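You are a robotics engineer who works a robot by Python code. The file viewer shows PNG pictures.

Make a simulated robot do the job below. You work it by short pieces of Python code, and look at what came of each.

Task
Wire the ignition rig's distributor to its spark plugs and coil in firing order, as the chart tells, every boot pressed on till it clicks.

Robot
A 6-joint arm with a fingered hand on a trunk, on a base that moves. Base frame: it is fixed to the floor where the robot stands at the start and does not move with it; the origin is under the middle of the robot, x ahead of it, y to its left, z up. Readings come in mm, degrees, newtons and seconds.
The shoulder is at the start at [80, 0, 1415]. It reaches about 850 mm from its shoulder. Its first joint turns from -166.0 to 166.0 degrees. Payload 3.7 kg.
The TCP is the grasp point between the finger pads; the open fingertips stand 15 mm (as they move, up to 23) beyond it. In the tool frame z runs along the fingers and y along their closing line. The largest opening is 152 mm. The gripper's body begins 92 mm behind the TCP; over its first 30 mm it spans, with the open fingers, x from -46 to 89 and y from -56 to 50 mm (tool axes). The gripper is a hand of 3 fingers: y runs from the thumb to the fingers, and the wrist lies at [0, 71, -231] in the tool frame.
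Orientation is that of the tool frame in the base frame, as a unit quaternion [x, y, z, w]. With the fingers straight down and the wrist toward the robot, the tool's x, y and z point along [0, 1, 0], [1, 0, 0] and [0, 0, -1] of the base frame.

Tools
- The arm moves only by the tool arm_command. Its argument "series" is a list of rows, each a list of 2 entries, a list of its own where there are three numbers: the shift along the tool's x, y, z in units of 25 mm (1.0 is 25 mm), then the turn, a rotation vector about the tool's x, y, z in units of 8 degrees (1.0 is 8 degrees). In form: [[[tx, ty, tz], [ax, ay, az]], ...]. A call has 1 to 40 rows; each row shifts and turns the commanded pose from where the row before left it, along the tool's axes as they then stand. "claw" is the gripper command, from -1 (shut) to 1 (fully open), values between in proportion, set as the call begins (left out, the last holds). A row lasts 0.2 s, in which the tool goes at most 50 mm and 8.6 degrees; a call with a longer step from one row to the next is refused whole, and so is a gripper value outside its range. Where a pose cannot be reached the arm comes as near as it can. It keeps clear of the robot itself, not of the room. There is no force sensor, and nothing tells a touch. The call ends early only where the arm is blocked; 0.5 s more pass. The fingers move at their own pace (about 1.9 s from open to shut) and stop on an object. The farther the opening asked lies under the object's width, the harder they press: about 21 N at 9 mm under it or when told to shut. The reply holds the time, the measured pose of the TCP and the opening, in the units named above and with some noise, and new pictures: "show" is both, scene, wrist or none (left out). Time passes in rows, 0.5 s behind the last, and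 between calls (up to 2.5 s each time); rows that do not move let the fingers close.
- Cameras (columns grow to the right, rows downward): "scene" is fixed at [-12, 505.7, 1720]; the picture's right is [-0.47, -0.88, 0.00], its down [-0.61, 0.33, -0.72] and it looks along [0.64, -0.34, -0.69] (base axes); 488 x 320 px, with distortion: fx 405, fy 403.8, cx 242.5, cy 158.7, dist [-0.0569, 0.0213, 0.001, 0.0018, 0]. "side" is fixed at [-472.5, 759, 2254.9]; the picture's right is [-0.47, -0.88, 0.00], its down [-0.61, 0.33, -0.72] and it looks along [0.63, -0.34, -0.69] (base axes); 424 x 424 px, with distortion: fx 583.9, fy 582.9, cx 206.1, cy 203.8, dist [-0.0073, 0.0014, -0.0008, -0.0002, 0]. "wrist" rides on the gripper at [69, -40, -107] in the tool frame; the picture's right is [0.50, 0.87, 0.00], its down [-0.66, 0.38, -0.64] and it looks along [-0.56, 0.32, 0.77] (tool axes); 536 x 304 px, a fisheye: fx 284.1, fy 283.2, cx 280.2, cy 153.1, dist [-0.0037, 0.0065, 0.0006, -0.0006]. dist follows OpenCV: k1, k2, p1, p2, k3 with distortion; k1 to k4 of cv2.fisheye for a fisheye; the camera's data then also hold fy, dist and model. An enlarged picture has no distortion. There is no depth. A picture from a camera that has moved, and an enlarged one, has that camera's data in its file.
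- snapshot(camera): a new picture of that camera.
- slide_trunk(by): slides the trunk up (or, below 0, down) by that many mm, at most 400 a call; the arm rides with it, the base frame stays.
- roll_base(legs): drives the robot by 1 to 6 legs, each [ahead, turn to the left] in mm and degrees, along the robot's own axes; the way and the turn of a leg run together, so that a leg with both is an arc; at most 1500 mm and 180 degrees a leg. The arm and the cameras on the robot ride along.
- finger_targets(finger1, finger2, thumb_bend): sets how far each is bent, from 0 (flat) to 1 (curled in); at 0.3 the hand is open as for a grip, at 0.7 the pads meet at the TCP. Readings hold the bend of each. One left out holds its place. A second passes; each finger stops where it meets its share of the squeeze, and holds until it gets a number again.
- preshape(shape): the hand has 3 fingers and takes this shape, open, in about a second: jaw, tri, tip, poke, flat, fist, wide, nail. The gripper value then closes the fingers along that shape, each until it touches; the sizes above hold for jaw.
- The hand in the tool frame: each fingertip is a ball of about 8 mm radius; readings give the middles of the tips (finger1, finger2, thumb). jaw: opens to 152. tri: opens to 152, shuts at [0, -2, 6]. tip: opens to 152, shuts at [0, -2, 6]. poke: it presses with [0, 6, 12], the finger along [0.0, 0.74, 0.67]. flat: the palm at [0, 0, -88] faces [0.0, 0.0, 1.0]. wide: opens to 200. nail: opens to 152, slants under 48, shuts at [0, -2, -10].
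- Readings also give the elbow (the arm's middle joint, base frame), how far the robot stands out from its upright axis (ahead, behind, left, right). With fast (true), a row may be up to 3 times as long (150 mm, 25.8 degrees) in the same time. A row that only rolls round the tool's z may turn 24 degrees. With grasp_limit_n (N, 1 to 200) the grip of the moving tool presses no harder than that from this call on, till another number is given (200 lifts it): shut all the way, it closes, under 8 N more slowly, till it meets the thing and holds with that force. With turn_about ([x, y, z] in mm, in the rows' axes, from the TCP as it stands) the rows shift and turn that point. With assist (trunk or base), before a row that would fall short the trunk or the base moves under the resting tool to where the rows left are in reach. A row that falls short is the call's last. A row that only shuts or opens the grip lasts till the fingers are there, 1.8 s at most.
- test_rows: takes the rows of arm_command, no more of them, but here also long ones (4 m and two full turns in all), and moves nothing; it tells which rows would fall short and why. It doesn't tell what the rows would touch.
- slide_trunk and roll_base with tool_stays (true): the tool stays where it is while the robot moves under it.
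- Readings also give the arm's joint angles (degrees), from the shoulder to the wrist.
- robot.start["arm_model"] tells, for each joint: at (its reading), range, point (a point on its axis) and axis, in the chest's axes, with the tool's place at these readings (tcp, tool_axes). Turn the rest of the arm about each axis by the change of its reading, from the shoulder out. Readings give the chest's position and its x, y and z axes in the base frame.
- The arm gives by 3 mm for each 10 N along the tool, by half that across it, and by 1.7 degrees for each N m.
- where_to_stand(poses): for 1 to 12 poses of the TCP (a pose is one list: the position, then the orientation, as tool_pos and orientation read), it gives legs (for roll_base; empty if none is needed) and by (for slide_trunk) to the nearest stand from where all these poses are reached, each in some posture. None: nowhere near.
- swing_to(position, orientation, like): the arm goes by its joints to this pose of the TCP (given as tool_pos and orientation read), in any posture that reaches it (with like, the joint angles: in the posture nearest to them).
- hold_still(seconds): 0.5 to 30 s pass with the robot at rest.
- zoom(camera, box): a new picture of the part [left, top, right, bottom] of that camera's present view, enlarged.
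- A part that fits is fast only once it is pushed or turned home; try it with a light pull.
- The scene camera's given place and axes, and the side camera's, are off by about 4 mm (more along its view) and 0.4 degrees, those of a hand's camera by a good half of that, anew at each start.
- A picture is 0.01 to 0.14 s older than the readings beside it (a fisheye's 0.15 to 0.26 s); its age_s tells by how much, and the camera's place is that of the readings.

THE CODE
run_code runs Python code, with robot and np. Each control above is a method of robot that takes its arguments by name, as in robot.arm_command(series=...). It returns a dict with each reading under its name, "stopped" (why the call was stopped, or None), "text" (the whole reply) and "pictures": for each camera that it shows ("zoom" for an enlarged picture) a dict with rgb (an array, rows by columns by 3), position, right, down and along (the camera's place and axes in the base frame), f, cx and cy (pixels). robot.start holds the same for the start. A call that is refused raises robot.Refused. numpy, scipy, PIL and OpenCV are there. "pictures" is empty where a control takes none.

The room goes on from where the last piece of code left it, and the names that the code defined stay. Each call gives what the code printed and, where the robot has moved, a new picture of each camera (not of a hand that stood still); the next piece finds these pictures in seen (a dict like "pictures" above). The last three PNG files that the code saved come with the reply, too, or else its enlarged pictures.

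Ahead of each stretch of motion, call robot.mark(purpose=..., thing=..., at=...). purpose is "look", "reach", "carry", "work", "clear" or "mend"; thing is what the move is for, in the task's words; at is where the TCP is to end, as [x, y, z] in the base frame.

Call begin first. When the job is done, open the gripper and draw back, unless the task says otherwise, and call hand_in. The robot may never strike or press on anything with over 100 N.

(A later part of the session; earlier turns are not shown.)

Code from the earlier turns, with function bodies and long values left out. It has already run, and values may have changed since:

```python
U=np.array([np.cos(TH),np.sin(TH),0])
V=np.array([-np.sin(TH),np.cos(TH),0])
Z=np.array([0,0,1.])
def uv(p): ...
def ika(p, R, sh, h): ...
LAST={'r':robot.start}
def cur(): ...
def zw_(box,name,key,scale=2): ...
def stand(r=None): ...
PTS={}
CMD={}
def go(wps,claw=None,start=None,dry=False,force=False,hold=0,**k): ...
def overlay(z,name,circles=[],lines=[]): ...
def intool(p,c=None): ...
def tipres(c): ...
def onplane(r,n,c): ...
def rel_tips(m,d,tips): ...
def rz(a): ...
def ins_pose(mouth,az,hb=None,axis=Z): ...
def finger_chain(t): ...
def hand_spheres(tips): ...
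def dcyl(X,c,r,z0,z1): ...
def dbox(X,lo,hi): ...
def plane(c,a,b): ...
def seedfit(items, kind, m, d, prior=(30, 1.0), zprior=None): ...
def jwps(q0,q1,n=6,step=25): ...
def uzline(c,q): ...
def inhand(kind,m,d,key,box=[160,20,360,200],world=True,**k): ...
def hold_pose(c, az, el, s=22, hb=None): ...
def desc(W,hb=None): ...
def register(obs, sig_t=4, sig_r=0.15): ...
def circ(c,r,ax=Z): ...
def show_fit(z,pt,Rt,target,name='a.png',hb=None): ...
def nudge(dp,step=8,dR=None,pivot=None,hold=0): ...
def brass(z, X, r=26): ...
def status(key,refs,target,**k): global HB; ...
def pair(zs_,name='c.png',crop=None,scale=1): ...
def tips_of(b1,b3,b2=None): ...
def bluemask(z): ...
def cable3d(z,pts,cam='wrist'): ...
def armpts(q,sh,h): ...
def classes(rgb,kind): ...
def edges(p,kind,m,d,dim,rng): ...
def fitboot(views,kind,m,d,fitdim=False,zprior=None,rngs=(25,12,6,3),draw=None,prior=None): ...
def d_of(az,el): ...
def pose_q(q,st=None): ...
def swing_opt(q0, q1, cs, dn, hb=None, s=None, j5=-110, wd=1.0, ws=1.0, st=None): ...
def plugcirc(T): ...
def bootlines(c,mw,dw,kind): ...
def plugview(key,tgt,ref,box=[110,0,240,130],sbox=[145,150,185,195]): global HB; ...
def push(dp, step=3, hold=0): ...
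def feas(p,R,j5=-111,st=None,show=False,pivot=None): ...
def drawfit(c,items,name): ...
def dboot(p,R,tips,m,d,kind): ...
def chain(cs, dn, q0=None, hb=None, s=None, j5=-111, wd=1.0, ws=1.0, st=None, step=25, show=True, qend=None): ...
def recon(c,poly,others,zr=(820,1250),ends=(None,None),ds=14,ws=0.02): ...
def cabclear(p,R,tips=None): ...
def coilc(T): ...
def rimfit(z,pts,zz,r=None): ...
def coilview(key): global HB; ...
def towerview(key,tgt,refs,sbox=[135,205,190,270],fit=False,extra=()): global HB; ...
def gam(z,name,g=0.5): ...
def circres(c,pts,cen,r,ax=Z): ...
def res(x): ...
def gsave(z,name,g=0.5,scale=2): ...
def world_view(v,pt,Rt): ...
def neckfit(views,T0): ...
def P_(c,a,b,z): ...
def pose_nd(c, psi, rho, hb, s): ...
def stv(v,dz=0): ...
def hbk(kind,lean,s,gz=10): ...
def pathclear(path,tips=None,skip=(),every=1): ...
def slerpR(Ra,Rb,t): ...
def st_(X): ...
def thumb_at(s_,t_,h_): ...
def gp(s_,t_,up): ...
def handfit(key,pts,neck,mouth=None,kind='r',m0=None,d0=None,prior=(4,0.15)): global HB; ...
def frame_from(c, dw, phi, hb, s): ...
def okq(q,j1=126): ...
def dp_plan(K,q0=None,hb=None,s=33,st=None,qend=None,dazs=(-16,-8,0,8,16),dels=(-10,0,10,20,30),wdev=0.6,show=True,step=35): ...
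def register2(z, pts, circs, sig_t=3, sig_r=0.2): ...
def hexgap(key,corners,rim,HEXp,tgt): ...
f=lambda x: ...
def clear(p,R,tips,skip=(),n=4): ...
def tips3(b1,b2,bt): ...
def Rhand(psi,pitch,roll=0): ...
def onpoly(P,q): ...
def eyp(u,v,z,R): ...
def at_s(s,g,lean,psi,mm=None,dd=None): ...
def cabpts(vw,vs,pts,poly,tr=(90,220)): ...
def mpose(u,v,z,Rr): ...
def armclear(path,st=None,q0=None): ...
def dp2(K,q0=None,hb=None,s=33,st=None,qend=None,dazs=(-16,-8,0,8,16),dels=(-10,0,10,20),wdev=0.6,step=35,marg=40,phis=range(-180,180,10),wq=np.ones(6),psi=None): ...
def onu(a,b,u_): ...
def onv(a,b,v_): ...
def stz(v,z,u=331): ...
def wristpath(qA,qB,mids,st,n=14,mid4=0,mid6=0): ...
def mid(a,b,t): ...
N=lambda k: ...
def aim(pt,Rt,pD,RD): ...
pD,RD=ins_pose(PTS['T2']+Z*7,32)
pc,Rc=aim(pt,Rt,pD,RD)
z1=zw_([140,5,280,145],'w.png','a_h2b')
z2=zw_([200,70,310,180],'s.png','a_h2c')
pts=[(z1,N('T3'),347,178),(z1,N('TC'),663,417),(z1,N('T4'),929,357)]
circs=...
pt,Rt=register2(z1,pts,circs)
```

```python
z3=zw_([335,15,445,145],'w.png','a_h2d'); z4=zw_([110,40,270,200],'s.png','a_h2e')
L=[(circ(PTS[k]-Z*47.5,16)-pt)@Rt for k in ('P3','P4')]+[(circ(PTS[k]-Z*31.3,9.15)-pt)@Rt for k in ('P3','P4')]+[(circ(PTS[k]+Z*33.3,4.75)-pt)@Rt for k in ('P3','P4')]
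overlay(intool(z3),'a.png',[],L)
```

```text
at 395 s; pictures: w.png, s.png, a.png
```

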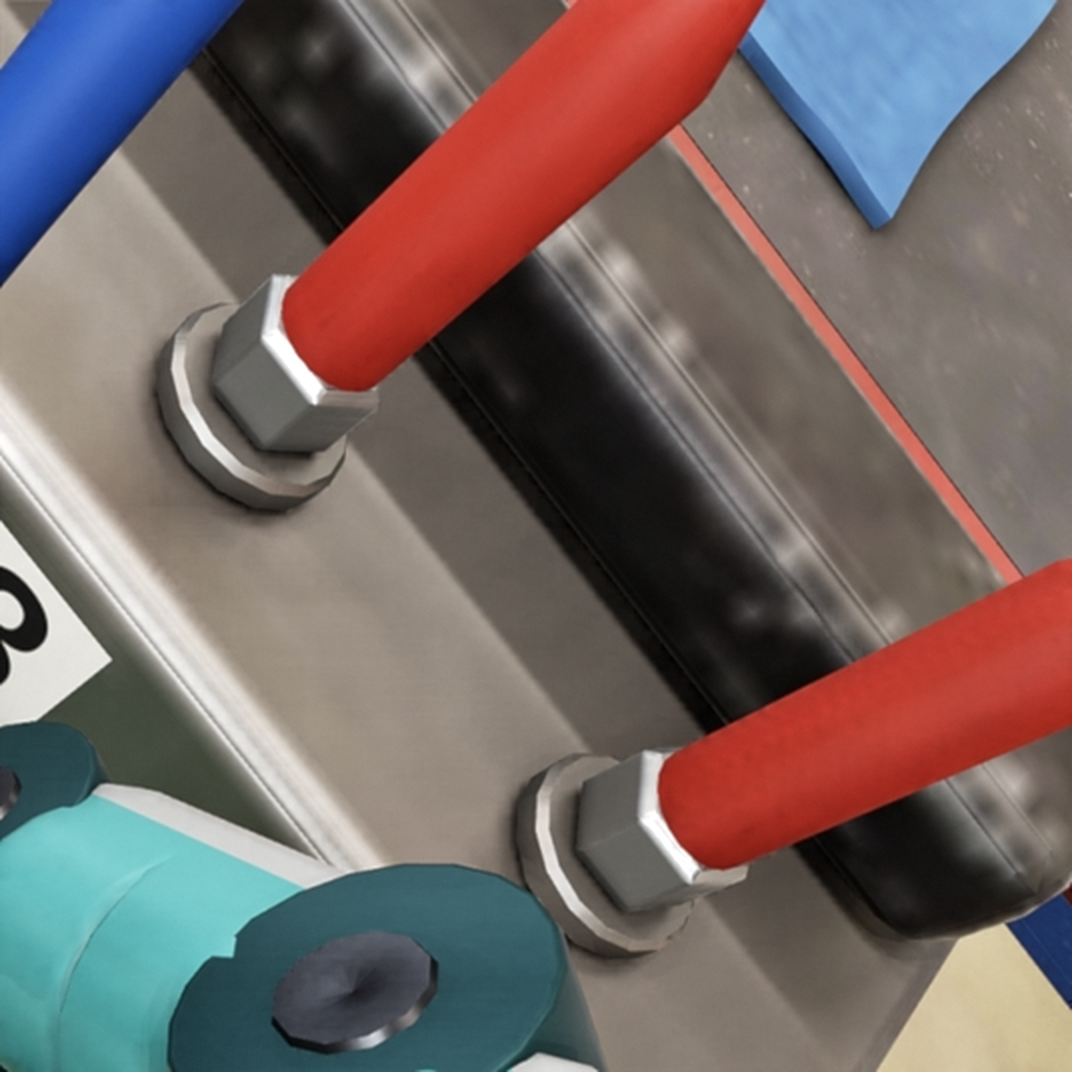

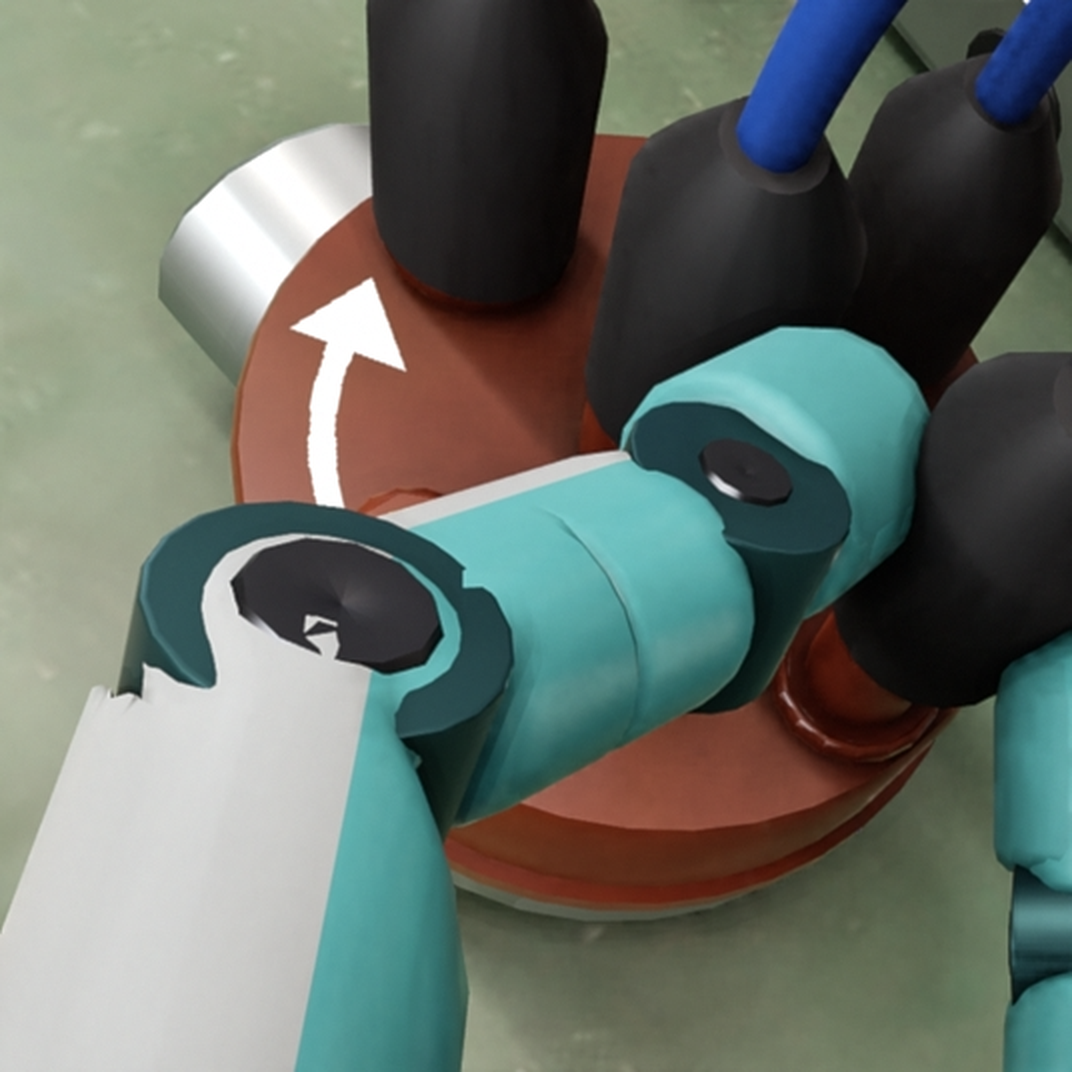

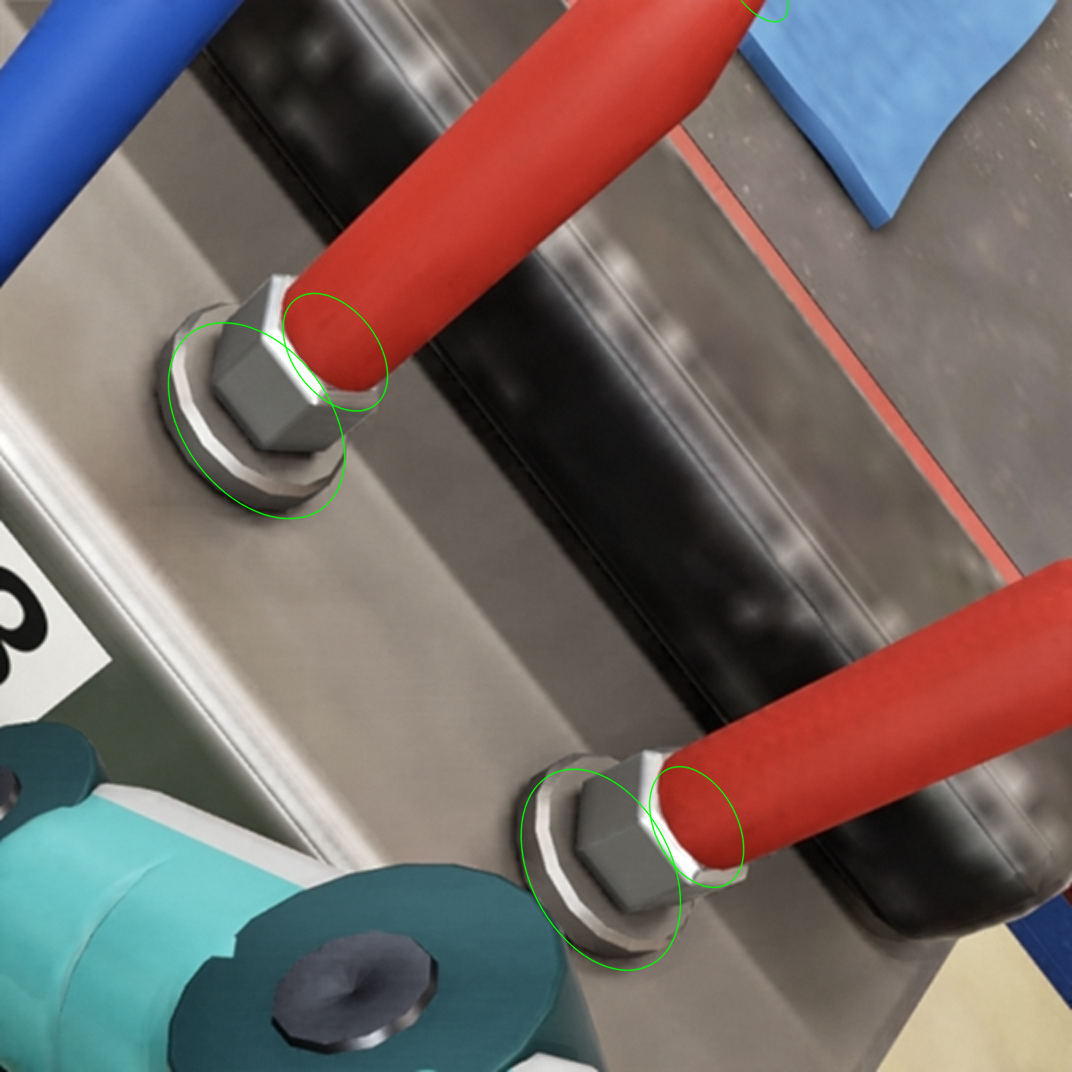

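```python
pts2=pts+[(z3,PTS['P3']-Z*31.3,333,335),(z3,PTS['P4']-Z*31.3,704,810)]
circs2=circs+[(z3,PTS['P3']-Z*47.5,16,[(160,380),(170,430),(205,478),(250,503),(295,503)]),(z3,PTS['P4']-Z*47.5,16,[(519,810),(524,865),(590,948),(640,955)])]
pt,Rt=register2(z1,pts2,circs2); e=show_fit(z2,pt,Rt,'T2')
pt_,Rt_=register2(z1,pts2[3:],circs2); e=show_fit(z2,pt_,Rt_,'T2','s.png')
```

```text
reg shift uv [-1.63, 1.26, 3.81] rot [-0.06, 0.08, -0.62] res [-0.2, -0.2, -0.2, -0.0, 0.4, 0.3, -0.4, 0.5, 0.0, -0.2, -0.5, -0.6, -0.6, 0.1, -0.9, 0.1, 0.3, 0.2, 0.0, -0.0, -0.2, -0.3, -0.1, -0.0, -0.1, -0.2, -0.3, 0.3, 0.7, 0.7, 0.2, -0.3, 0.1, 0.3, 0.2, -0.0]
mouth - top (uv): [-0.9, -1.85, 10.59] axis tilt uv (deg) [0.4, -0.4]
reg shift uv [-1.16, 0.51, 2.72] rot [0.24, -0.03, -0.52] res [-0.3, -0.3, -0.6, -0.4, 0.1, -0.7, -0.2, 0.1, 0.1, 0.1, 0.1, 0.1, 0.0, -0.4, -0.2, -0.1, -0.1, -0.0, 0.2, 0.6, 0.7, 0.2, -0.3, 0.2, 0.4, 0.2, -0.1]
mouth - top (uv): [-0.35, -2.46, 9.59] axis tilt uv (deg) [0.2, -0.6]
at 395 s; pictures: a.png, s.png
```

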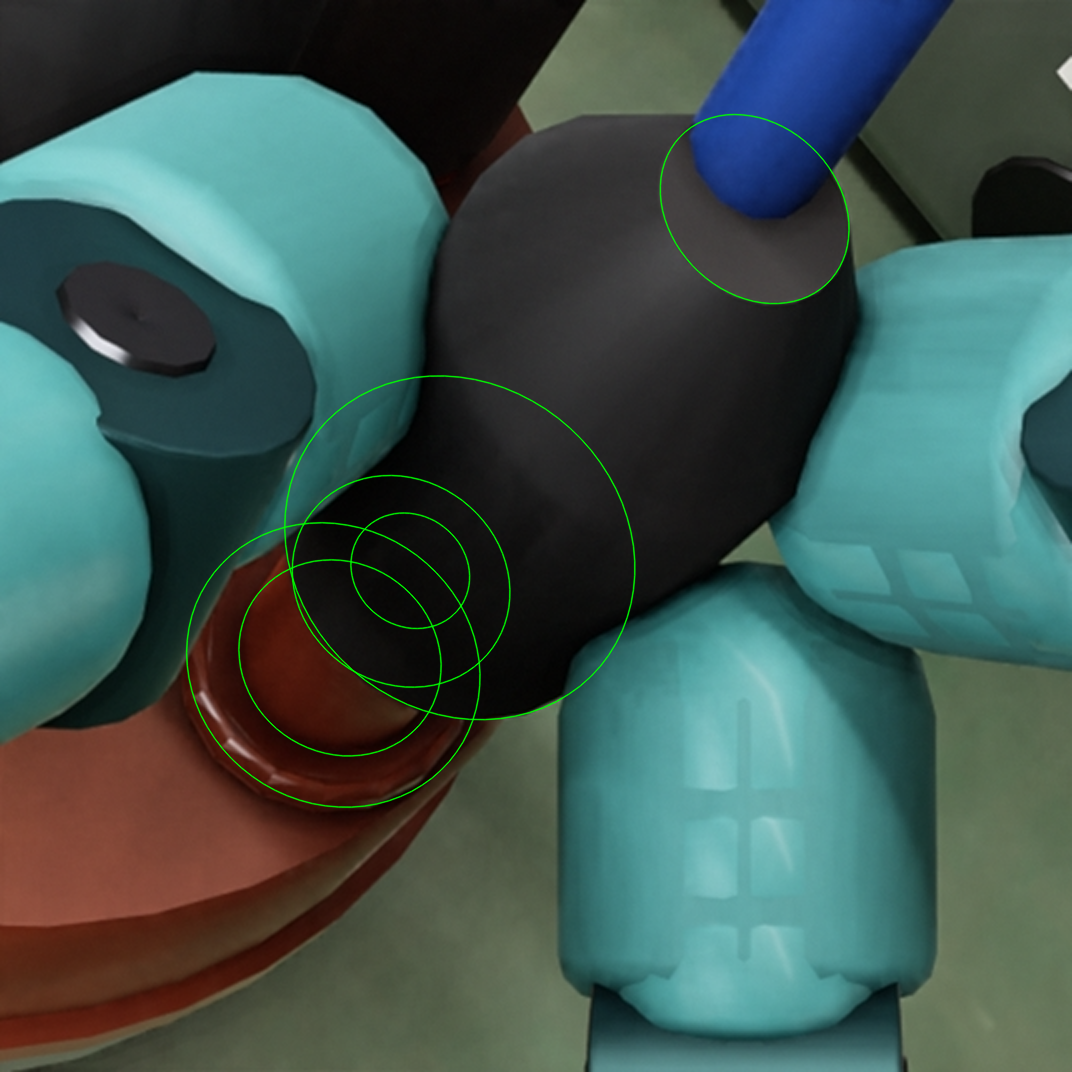

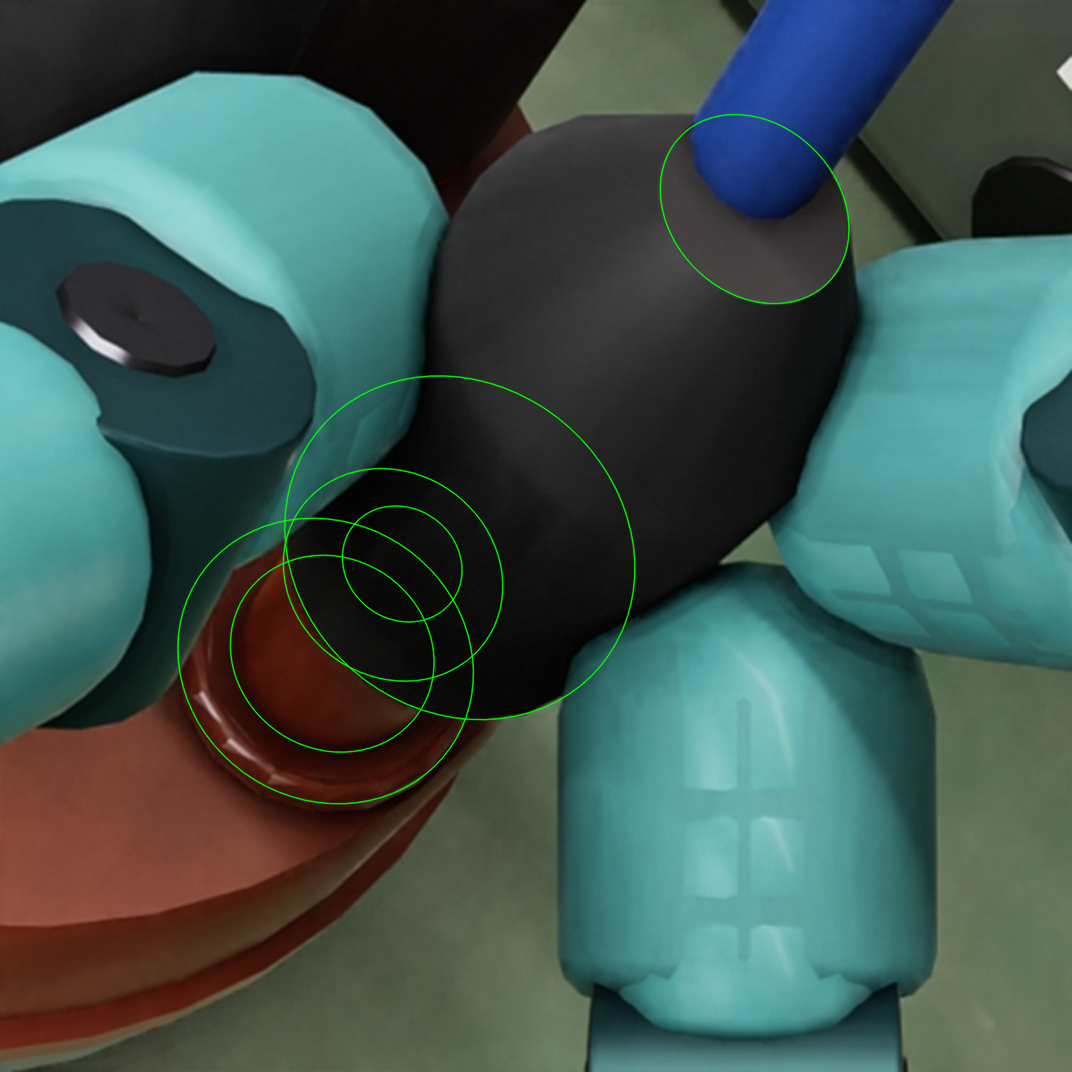

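```python
robot.mark(purpose='work',thing='press black boot of lead 2 onto its tower',at=ins_pose(PTS['T2']-Z*19,32)[0].round().tolist())
c0=CMD['p']+U*0.6+V*2.0
go([(c0-Z*5,CMD['R'],3),(c0-Z*16,CMD['R'],3)],start=(CMD['p'],CMD['R']))
z1=zw_([150,0,300,150],'w.png','a_h3b'); z2=zw_([200,70,310,180],'s.png','a_h3c')
```

```text
rows 6 nan 0 min [  56.  -12.   95. -120.   42. -141.] max [  57.  -11.  100. -116.   44. -137.] end [  56.  -11.   95. -116.   42. -141.] maxstep 1.0
t 396.9 stop None pos [563.3, 379.5, 954.7] uv [657.96 168.55 954.7 ] q [56.5, -11.0, 0.0, 95.6, -116.9, 42.6, -140.5] bend [0.69, 0.69, 0.65] tips [[8.4, 5.2, 6.3], [-7.1, 5.0, 7.3], [0.0, -26.1, 10.7]] w 18.1 chest [392.1, -78.0, 1471.5] base [390.9, -80.9, 111.0]
   err uv [-1.94, -1.08, 1.26] rot(tool) [-0.1, -0.07, -0.25]
at 397 s; pictures: scene, wrist, side, w.png, s.png
```

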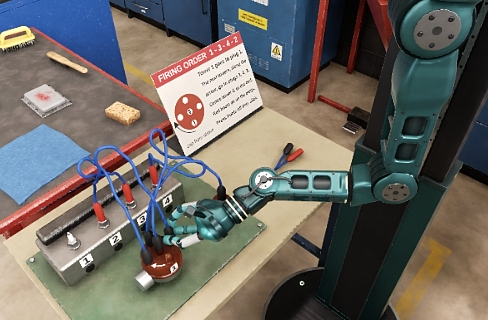

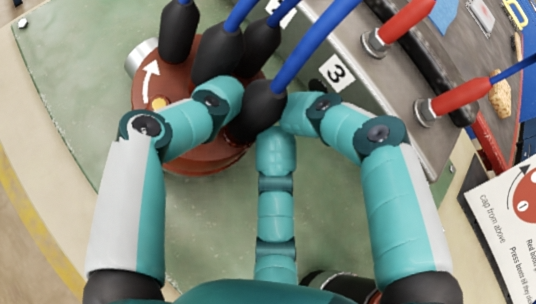

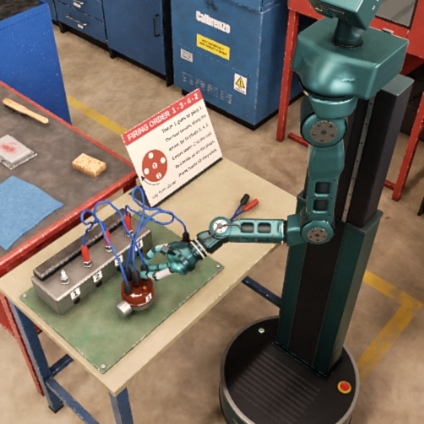

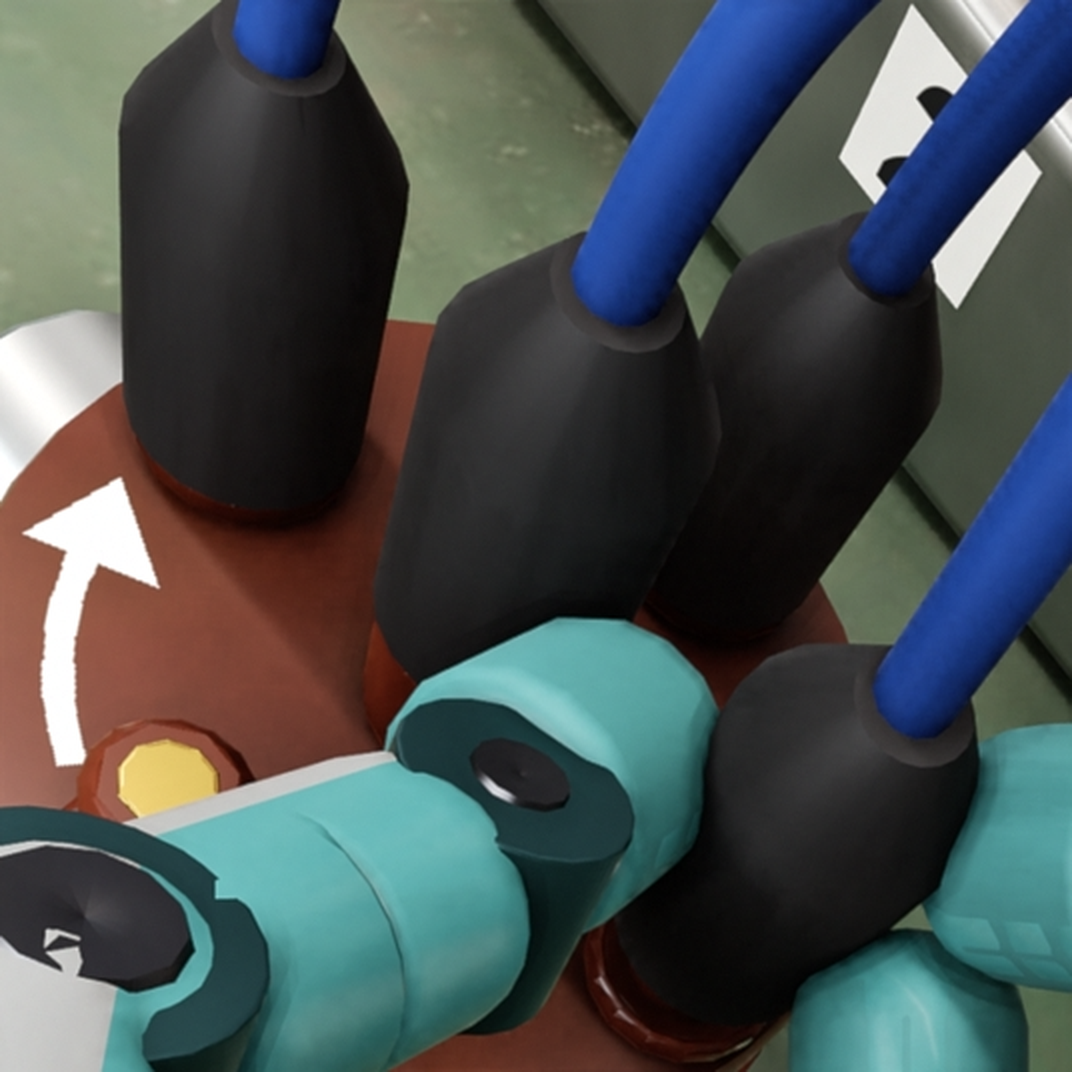

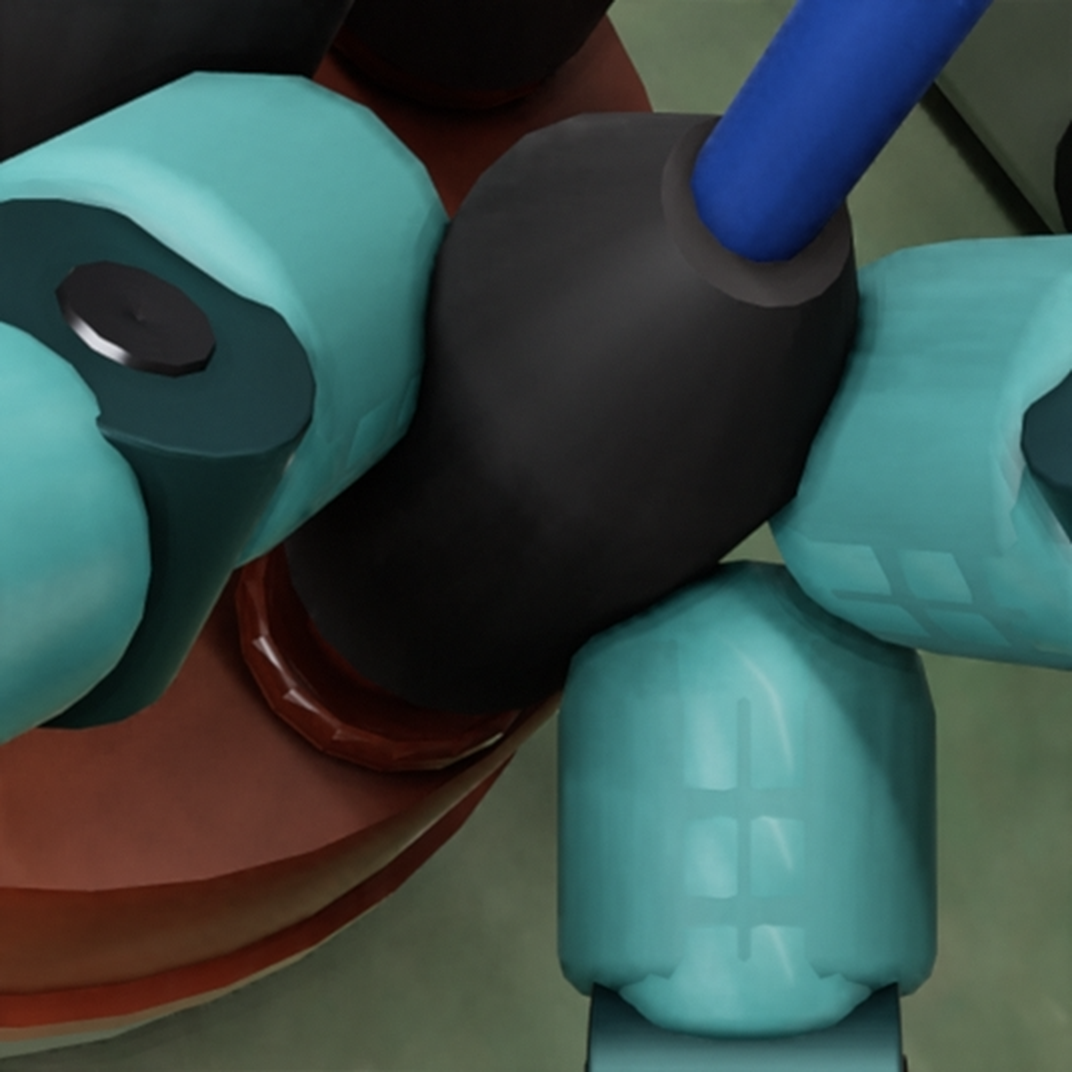

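```python
push(-Z*17,step=3)
z1=zw_([150,0,300,150],'w.png','a_h4b'); z2=zw_([200,70,310,180],'s.png','a_h4c')
```

```text
rows 6 nan 0 min [  57.  -11.   91. -116.   41. -146.] max [  57.  -10.   95. -113.   42. -141.] end [  57.  -10.   91. -113.   41. -146.] maxstep 1.0
t 398.4 stop None pos [564.1, 378.6, 944.6] uv [658.42 167.43 944.6 ] q [56.8, -10.4, 0.0, 91.8, -112.4, 41.2, -146.3] bend [0.68, 0.7, 0.65] tips [[10.4, 5.9, 6.6], [-7.9, 5.3, 5.9], [0.0, -26.1, 10.7]] w 19.0 chest [390.3, -81.0, 1472.5] base [390.9, -80.9, 111.0]
   err uv [-1.48, -2.19, 8.16] rot(tool) [0.19, 0.91, 0.03]
at 398 s; pictures: scene, wrist, side, w.png, s.png
```

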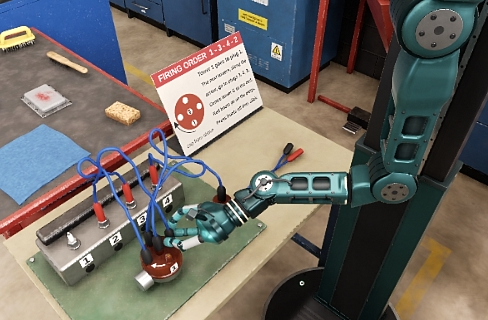

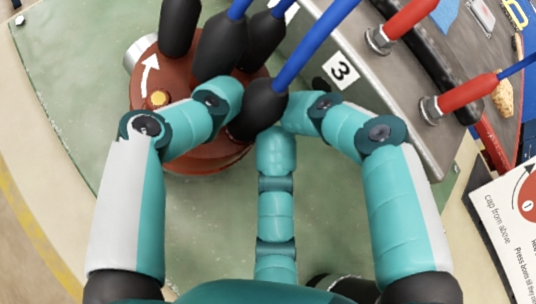

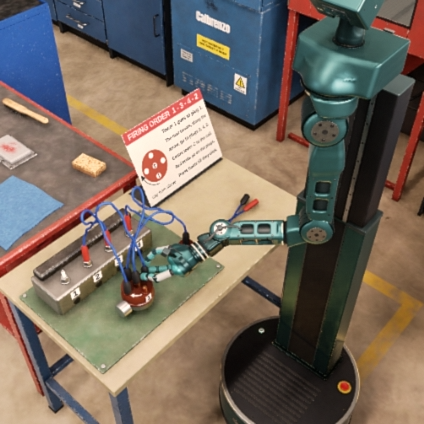

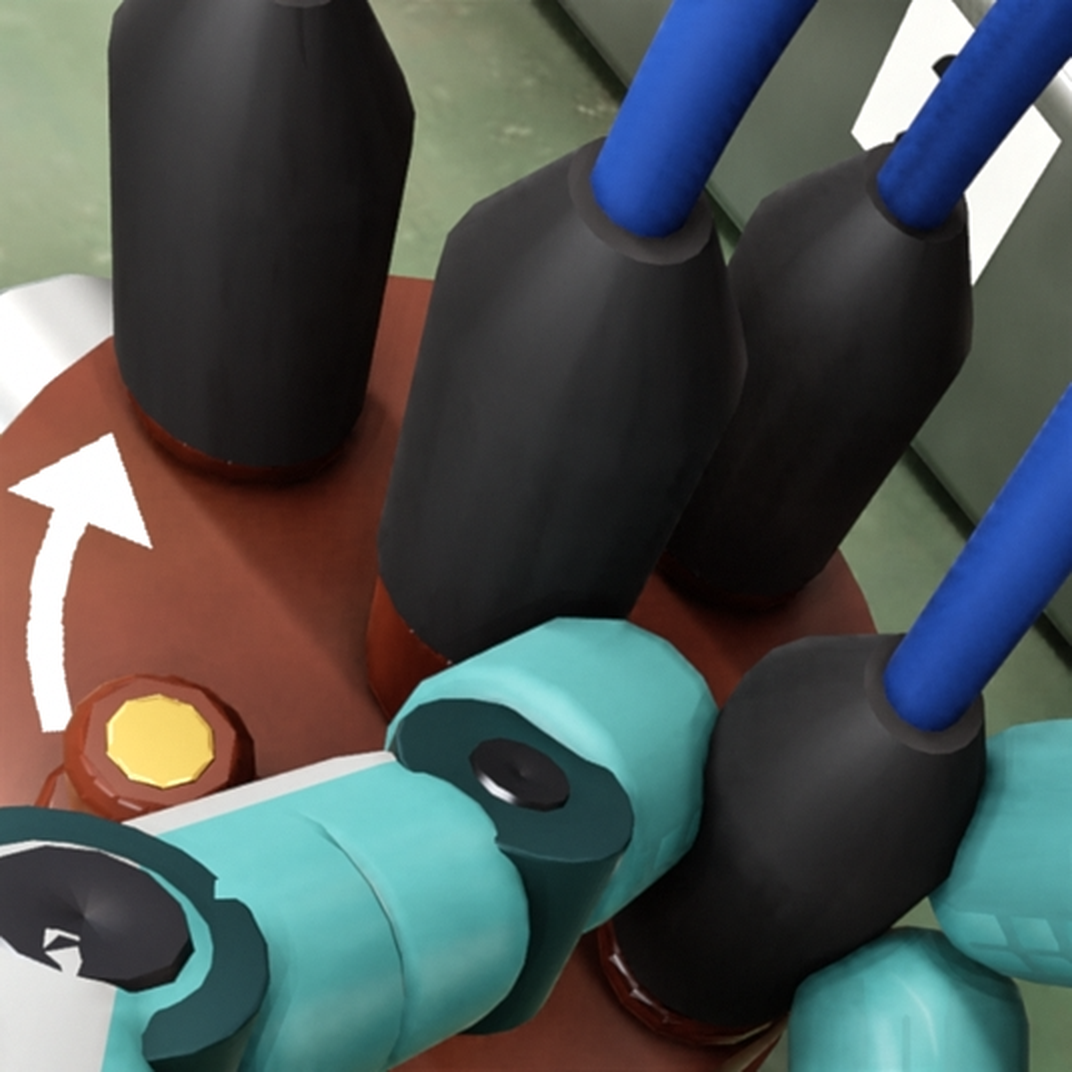

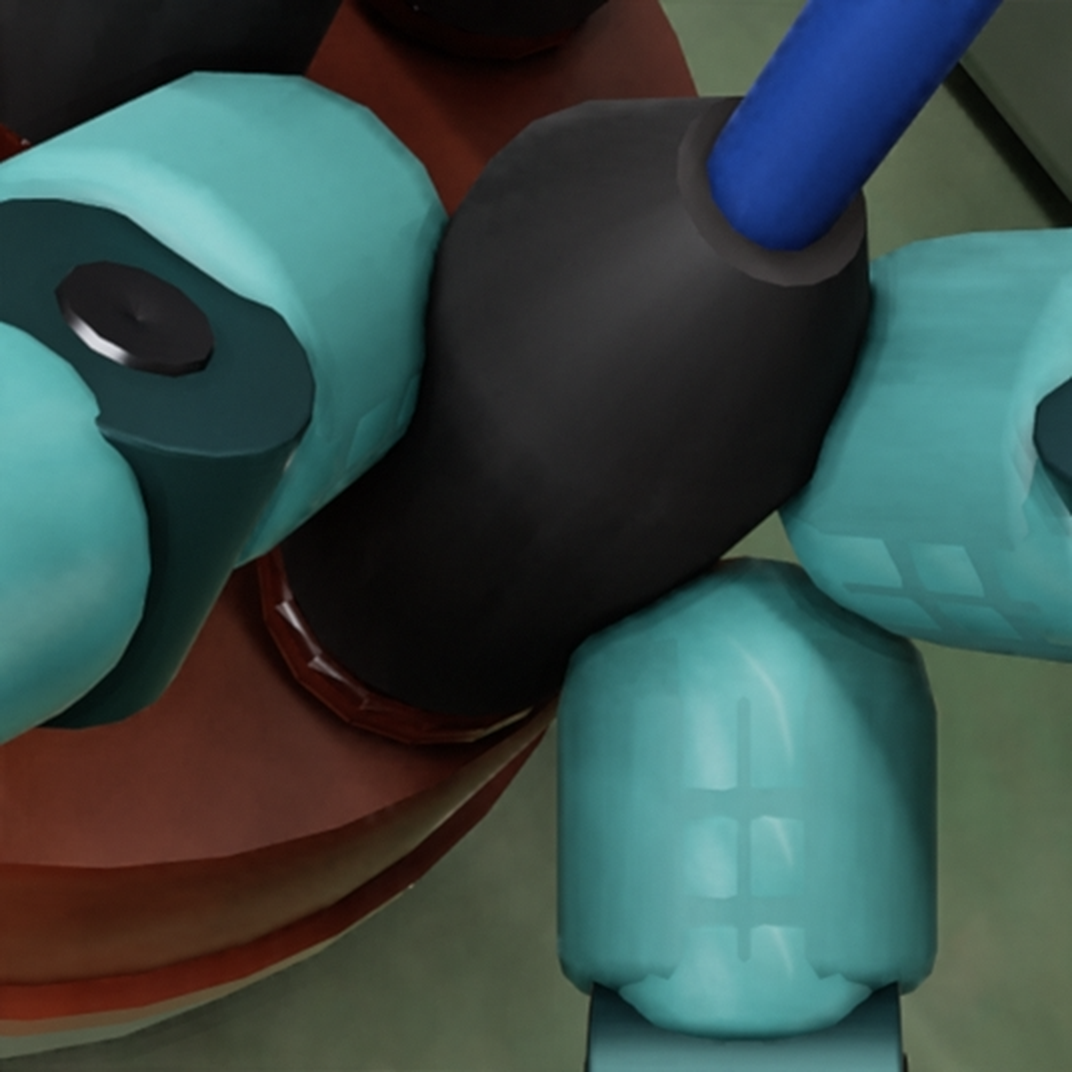

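```python
handfit('a_h4c',[(283,550),(305,620),(355,678),(420,708),(480,716),(545,700),(740,543),(800,485),(480,175),(530,122),(590,100),(720,98),(869,250)],(773,191),kind='k',prior=(3,0.15))
pts=[(z1,N('TC'),640,203),(z1,N('T4'),914,194),(z1,PTS['T1'],160,741)]
circs=[(z2,PTS['T2']-Z*21.5,10.9,[(259,570),(266,630),(297,683),(350,724),(410,744),(470,742),(520,718)])]
pt,Rt=register2(z1,pts,circs); e=show_fit(z2,pt,Rt,'T2')
```

```text
m [-19.   -9.9  24.7] d [0.866, -0.013, -0.5] lean 30.0 yaw -0.9 e 0.94 [[34.3, 16.3, -1.0], [18.8, 18.8, -10.7], [23.7, 16.1, -2.6]]
reg shift uv [0.82, 2.21, 2.82] rot [-0.29, -0.06, 0.19] res [-0.0, 0.3, 0.3, -0.4, 0.2, -0.1, 0.5, -0.2, -0.0, -0.1, 0.0, 0.0, -0.1, -0.2, -0.2, -0.4]
mouth - top (uv): [0.47, 0.46, -14.84] axis tilt uv (deg) [0.9, -0.9]
at 398 s; pictures: a.png
```

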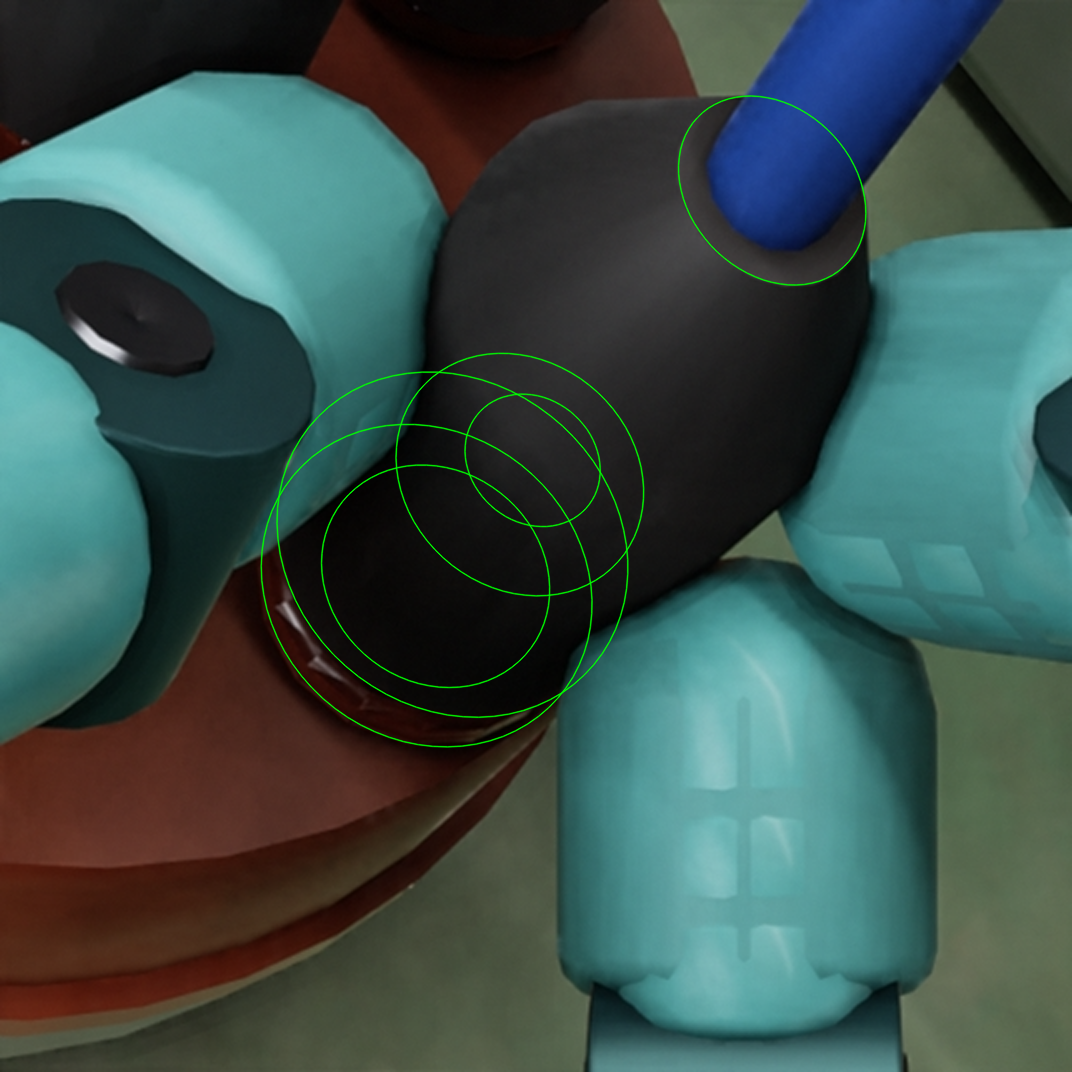

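```python
push(-Z*5,step=2.5)
z1=zw_([150,0,300,150],'w.png','a_h5b'); z2=zw_([200,70,310,180],'s.png','a_h5c')
```

```text
rows 2 nan 0 min [  56.  -10.   89. -112.   40. -148.] max [  56.   -9.   90. -111.   41. -146.] end [  56.   -9.   89. -111.   40. -148.] maxstep 1.0
t 399.2 stop None pos [565.2, 380.3, 940.5] uv [660.02 168.67 940.5 ] q [56.7, -10.2, 0.0, 90.6, -111.4, 40.7, -147.6] bend [0.68, 0.7, 0.65] tips [[11.4, 5.9, 7.6], [-7.9, 5.3, 5.9], [0.0, -26.1, 10.7]] w 18.9 chest [390.0, -81.2, 1472.4] base [390.9, -80.9, 111.0]
   err uv [0.12, -0.96, 9.06] rot(tool) [0.06, 0.96, -0.05]
at 399 s; pictures: scene, wrist, side, w.png, s.png
```

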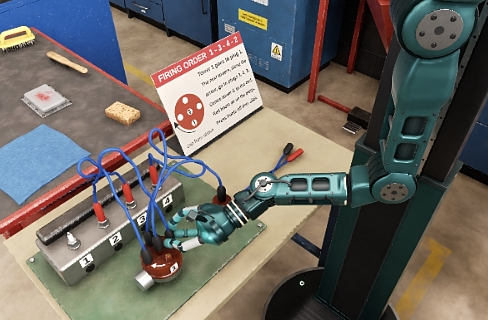

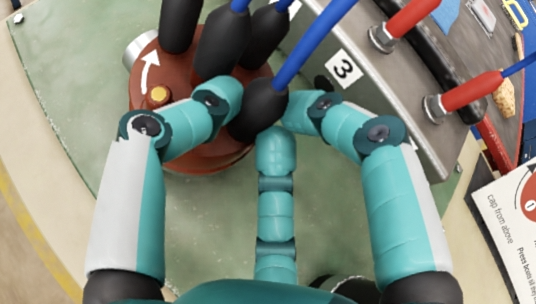

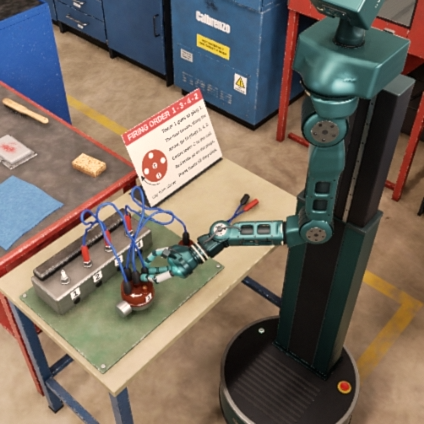

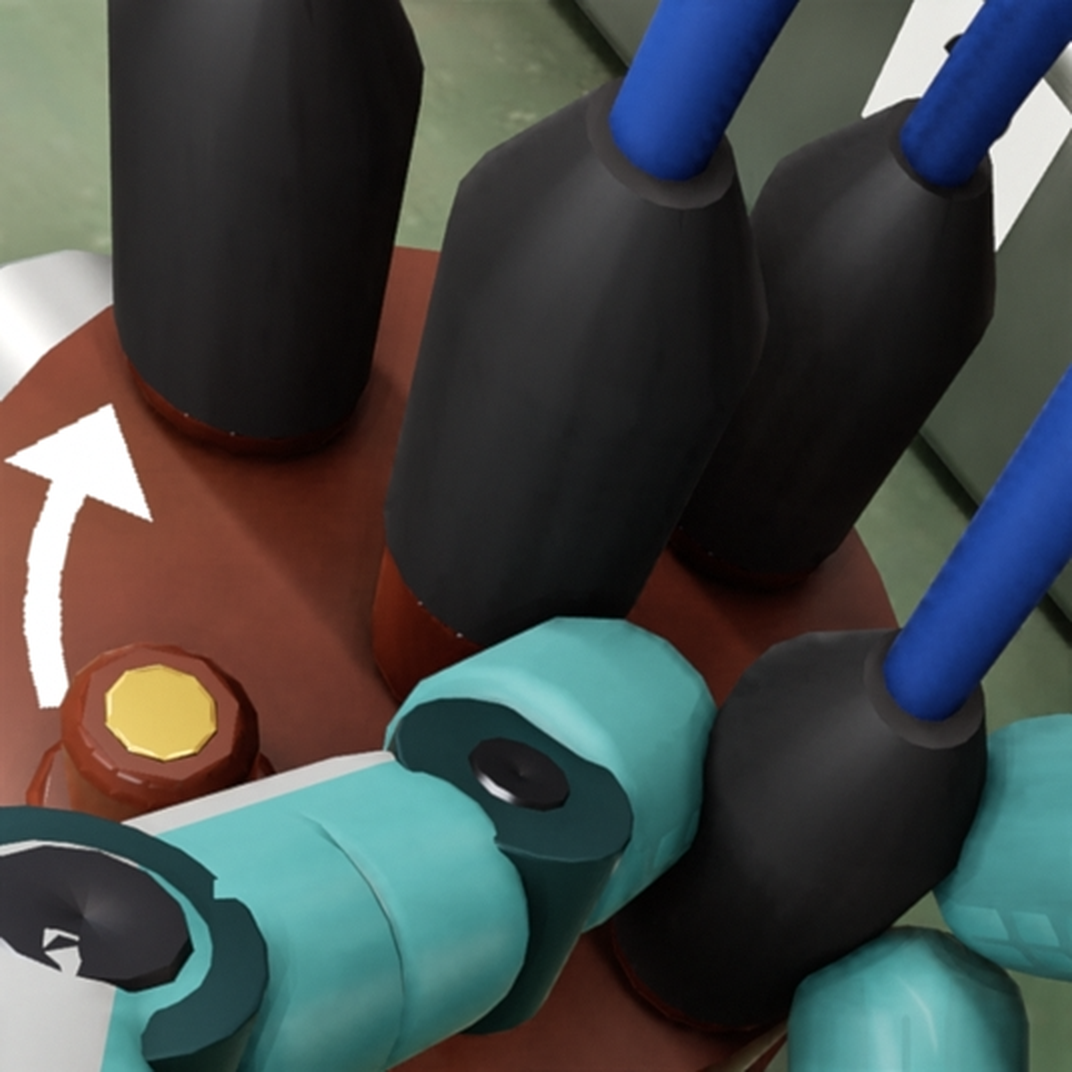

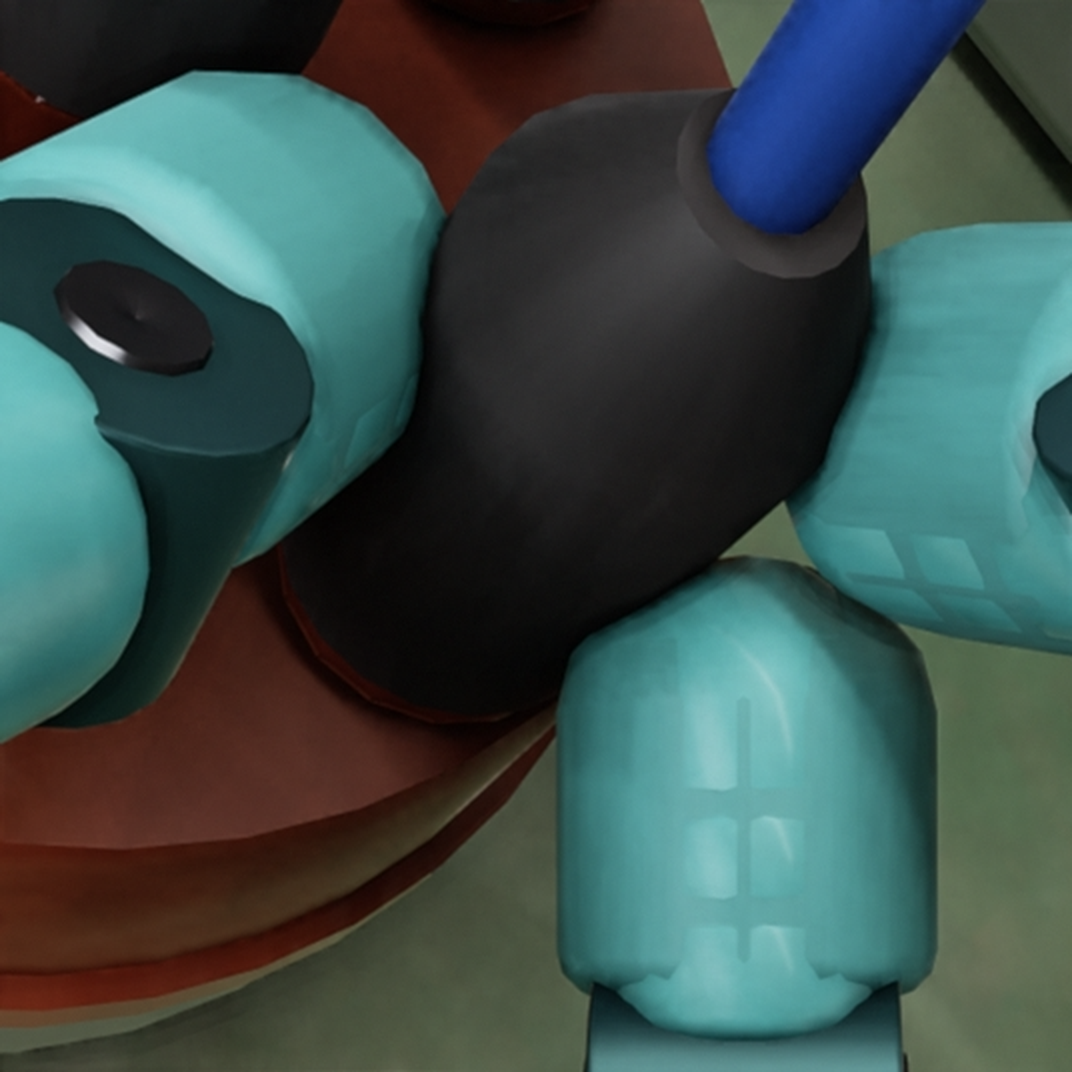

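```python
handfit('a_h5c',[(283,550),(305,618),(355,675),(420,706),(480,714),(545,698),(740,541),(800,485),(480,172),(530,117),(590,95),(720,90),(869,250)],(772,183),kind='k',prior=(3,0.15))
pts=[(z1,N('TC'),661,146),(z1,N('T4'),938,152),(z1,PTS['T1'],161,712)]
circs=[(z2,PTS['T2']-Z*21.5,10.9,[(279,560),(286,605),(318,660),(372,703),(435,724),(490,721)])]
pt,Rt=register2(z1,pts,circs); e=show_fit(z2,pt,Rt,'T2')
if e[2]<-18:
    robot.mark(purpose='work',thing='light pull on black boot of lead 2',at=(CMD['p']+Z*12).round().tolist())
    push(Z*12,step=4)
    z1=zw_([150,0,300,150],'w.png','a_h6b'); z2=zw_([200,70,310,180],'s.png','a_h6c')
```

```text
m [-18.6 -10.   24.3] d [0.866, -0.016, -0.499] lean 30.0 yaw -1.0 e 0.78 [[34.1, 16.4, 0.5], [18.2, 18.9, -10.6], [23.2, 15.9, -2.5]]
reg shift uv [-0.7, 1.16, 1.92] rot [-0.21, -0.06, 0.19] res [-0.0, 0.3, 0.2, -0.3, 0.2, -0.0, 0.5, -0.3, -0.1, -0.1, -0.0, -0.0, -0.1, -0.2, -0.3]
mouth - top (uv): [0.43, 0.69, -19.3] axis tilt uv (deg) [0.9, -0.8]
rows 3 nan 0 min [  56.  -10.   89. -114.   40. -148.] max [  56.   -9.   92. -111.   41. -144.] end [  56.  -10.   92. -114.   41. -144.] maxstep 1.0
t 400.3 stop None pos [562.9, 380.8, 941.5] uv [658.02 169.91 941.5 ] q [56.6, -10.5, 0.0, 92.5, -114.2, 41.7, -144.0] bend [0.68, 0.69, 0.65] tips [[11.4, 5.9, 7.6], [-8.8, 5.0, 7.1], [0.0, -26.1, 10.7]] w 18.4 chest [392.1, -77.0, 1473.2] base [390.9, -80.8, 111.0]
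   err uv [-1.88, 0.28, -1.94] rot(tool) [-0.11, -0.14, -0.14]
at 400 s; pictures: scene, wrist, side, a.png, w.png, s.png
```

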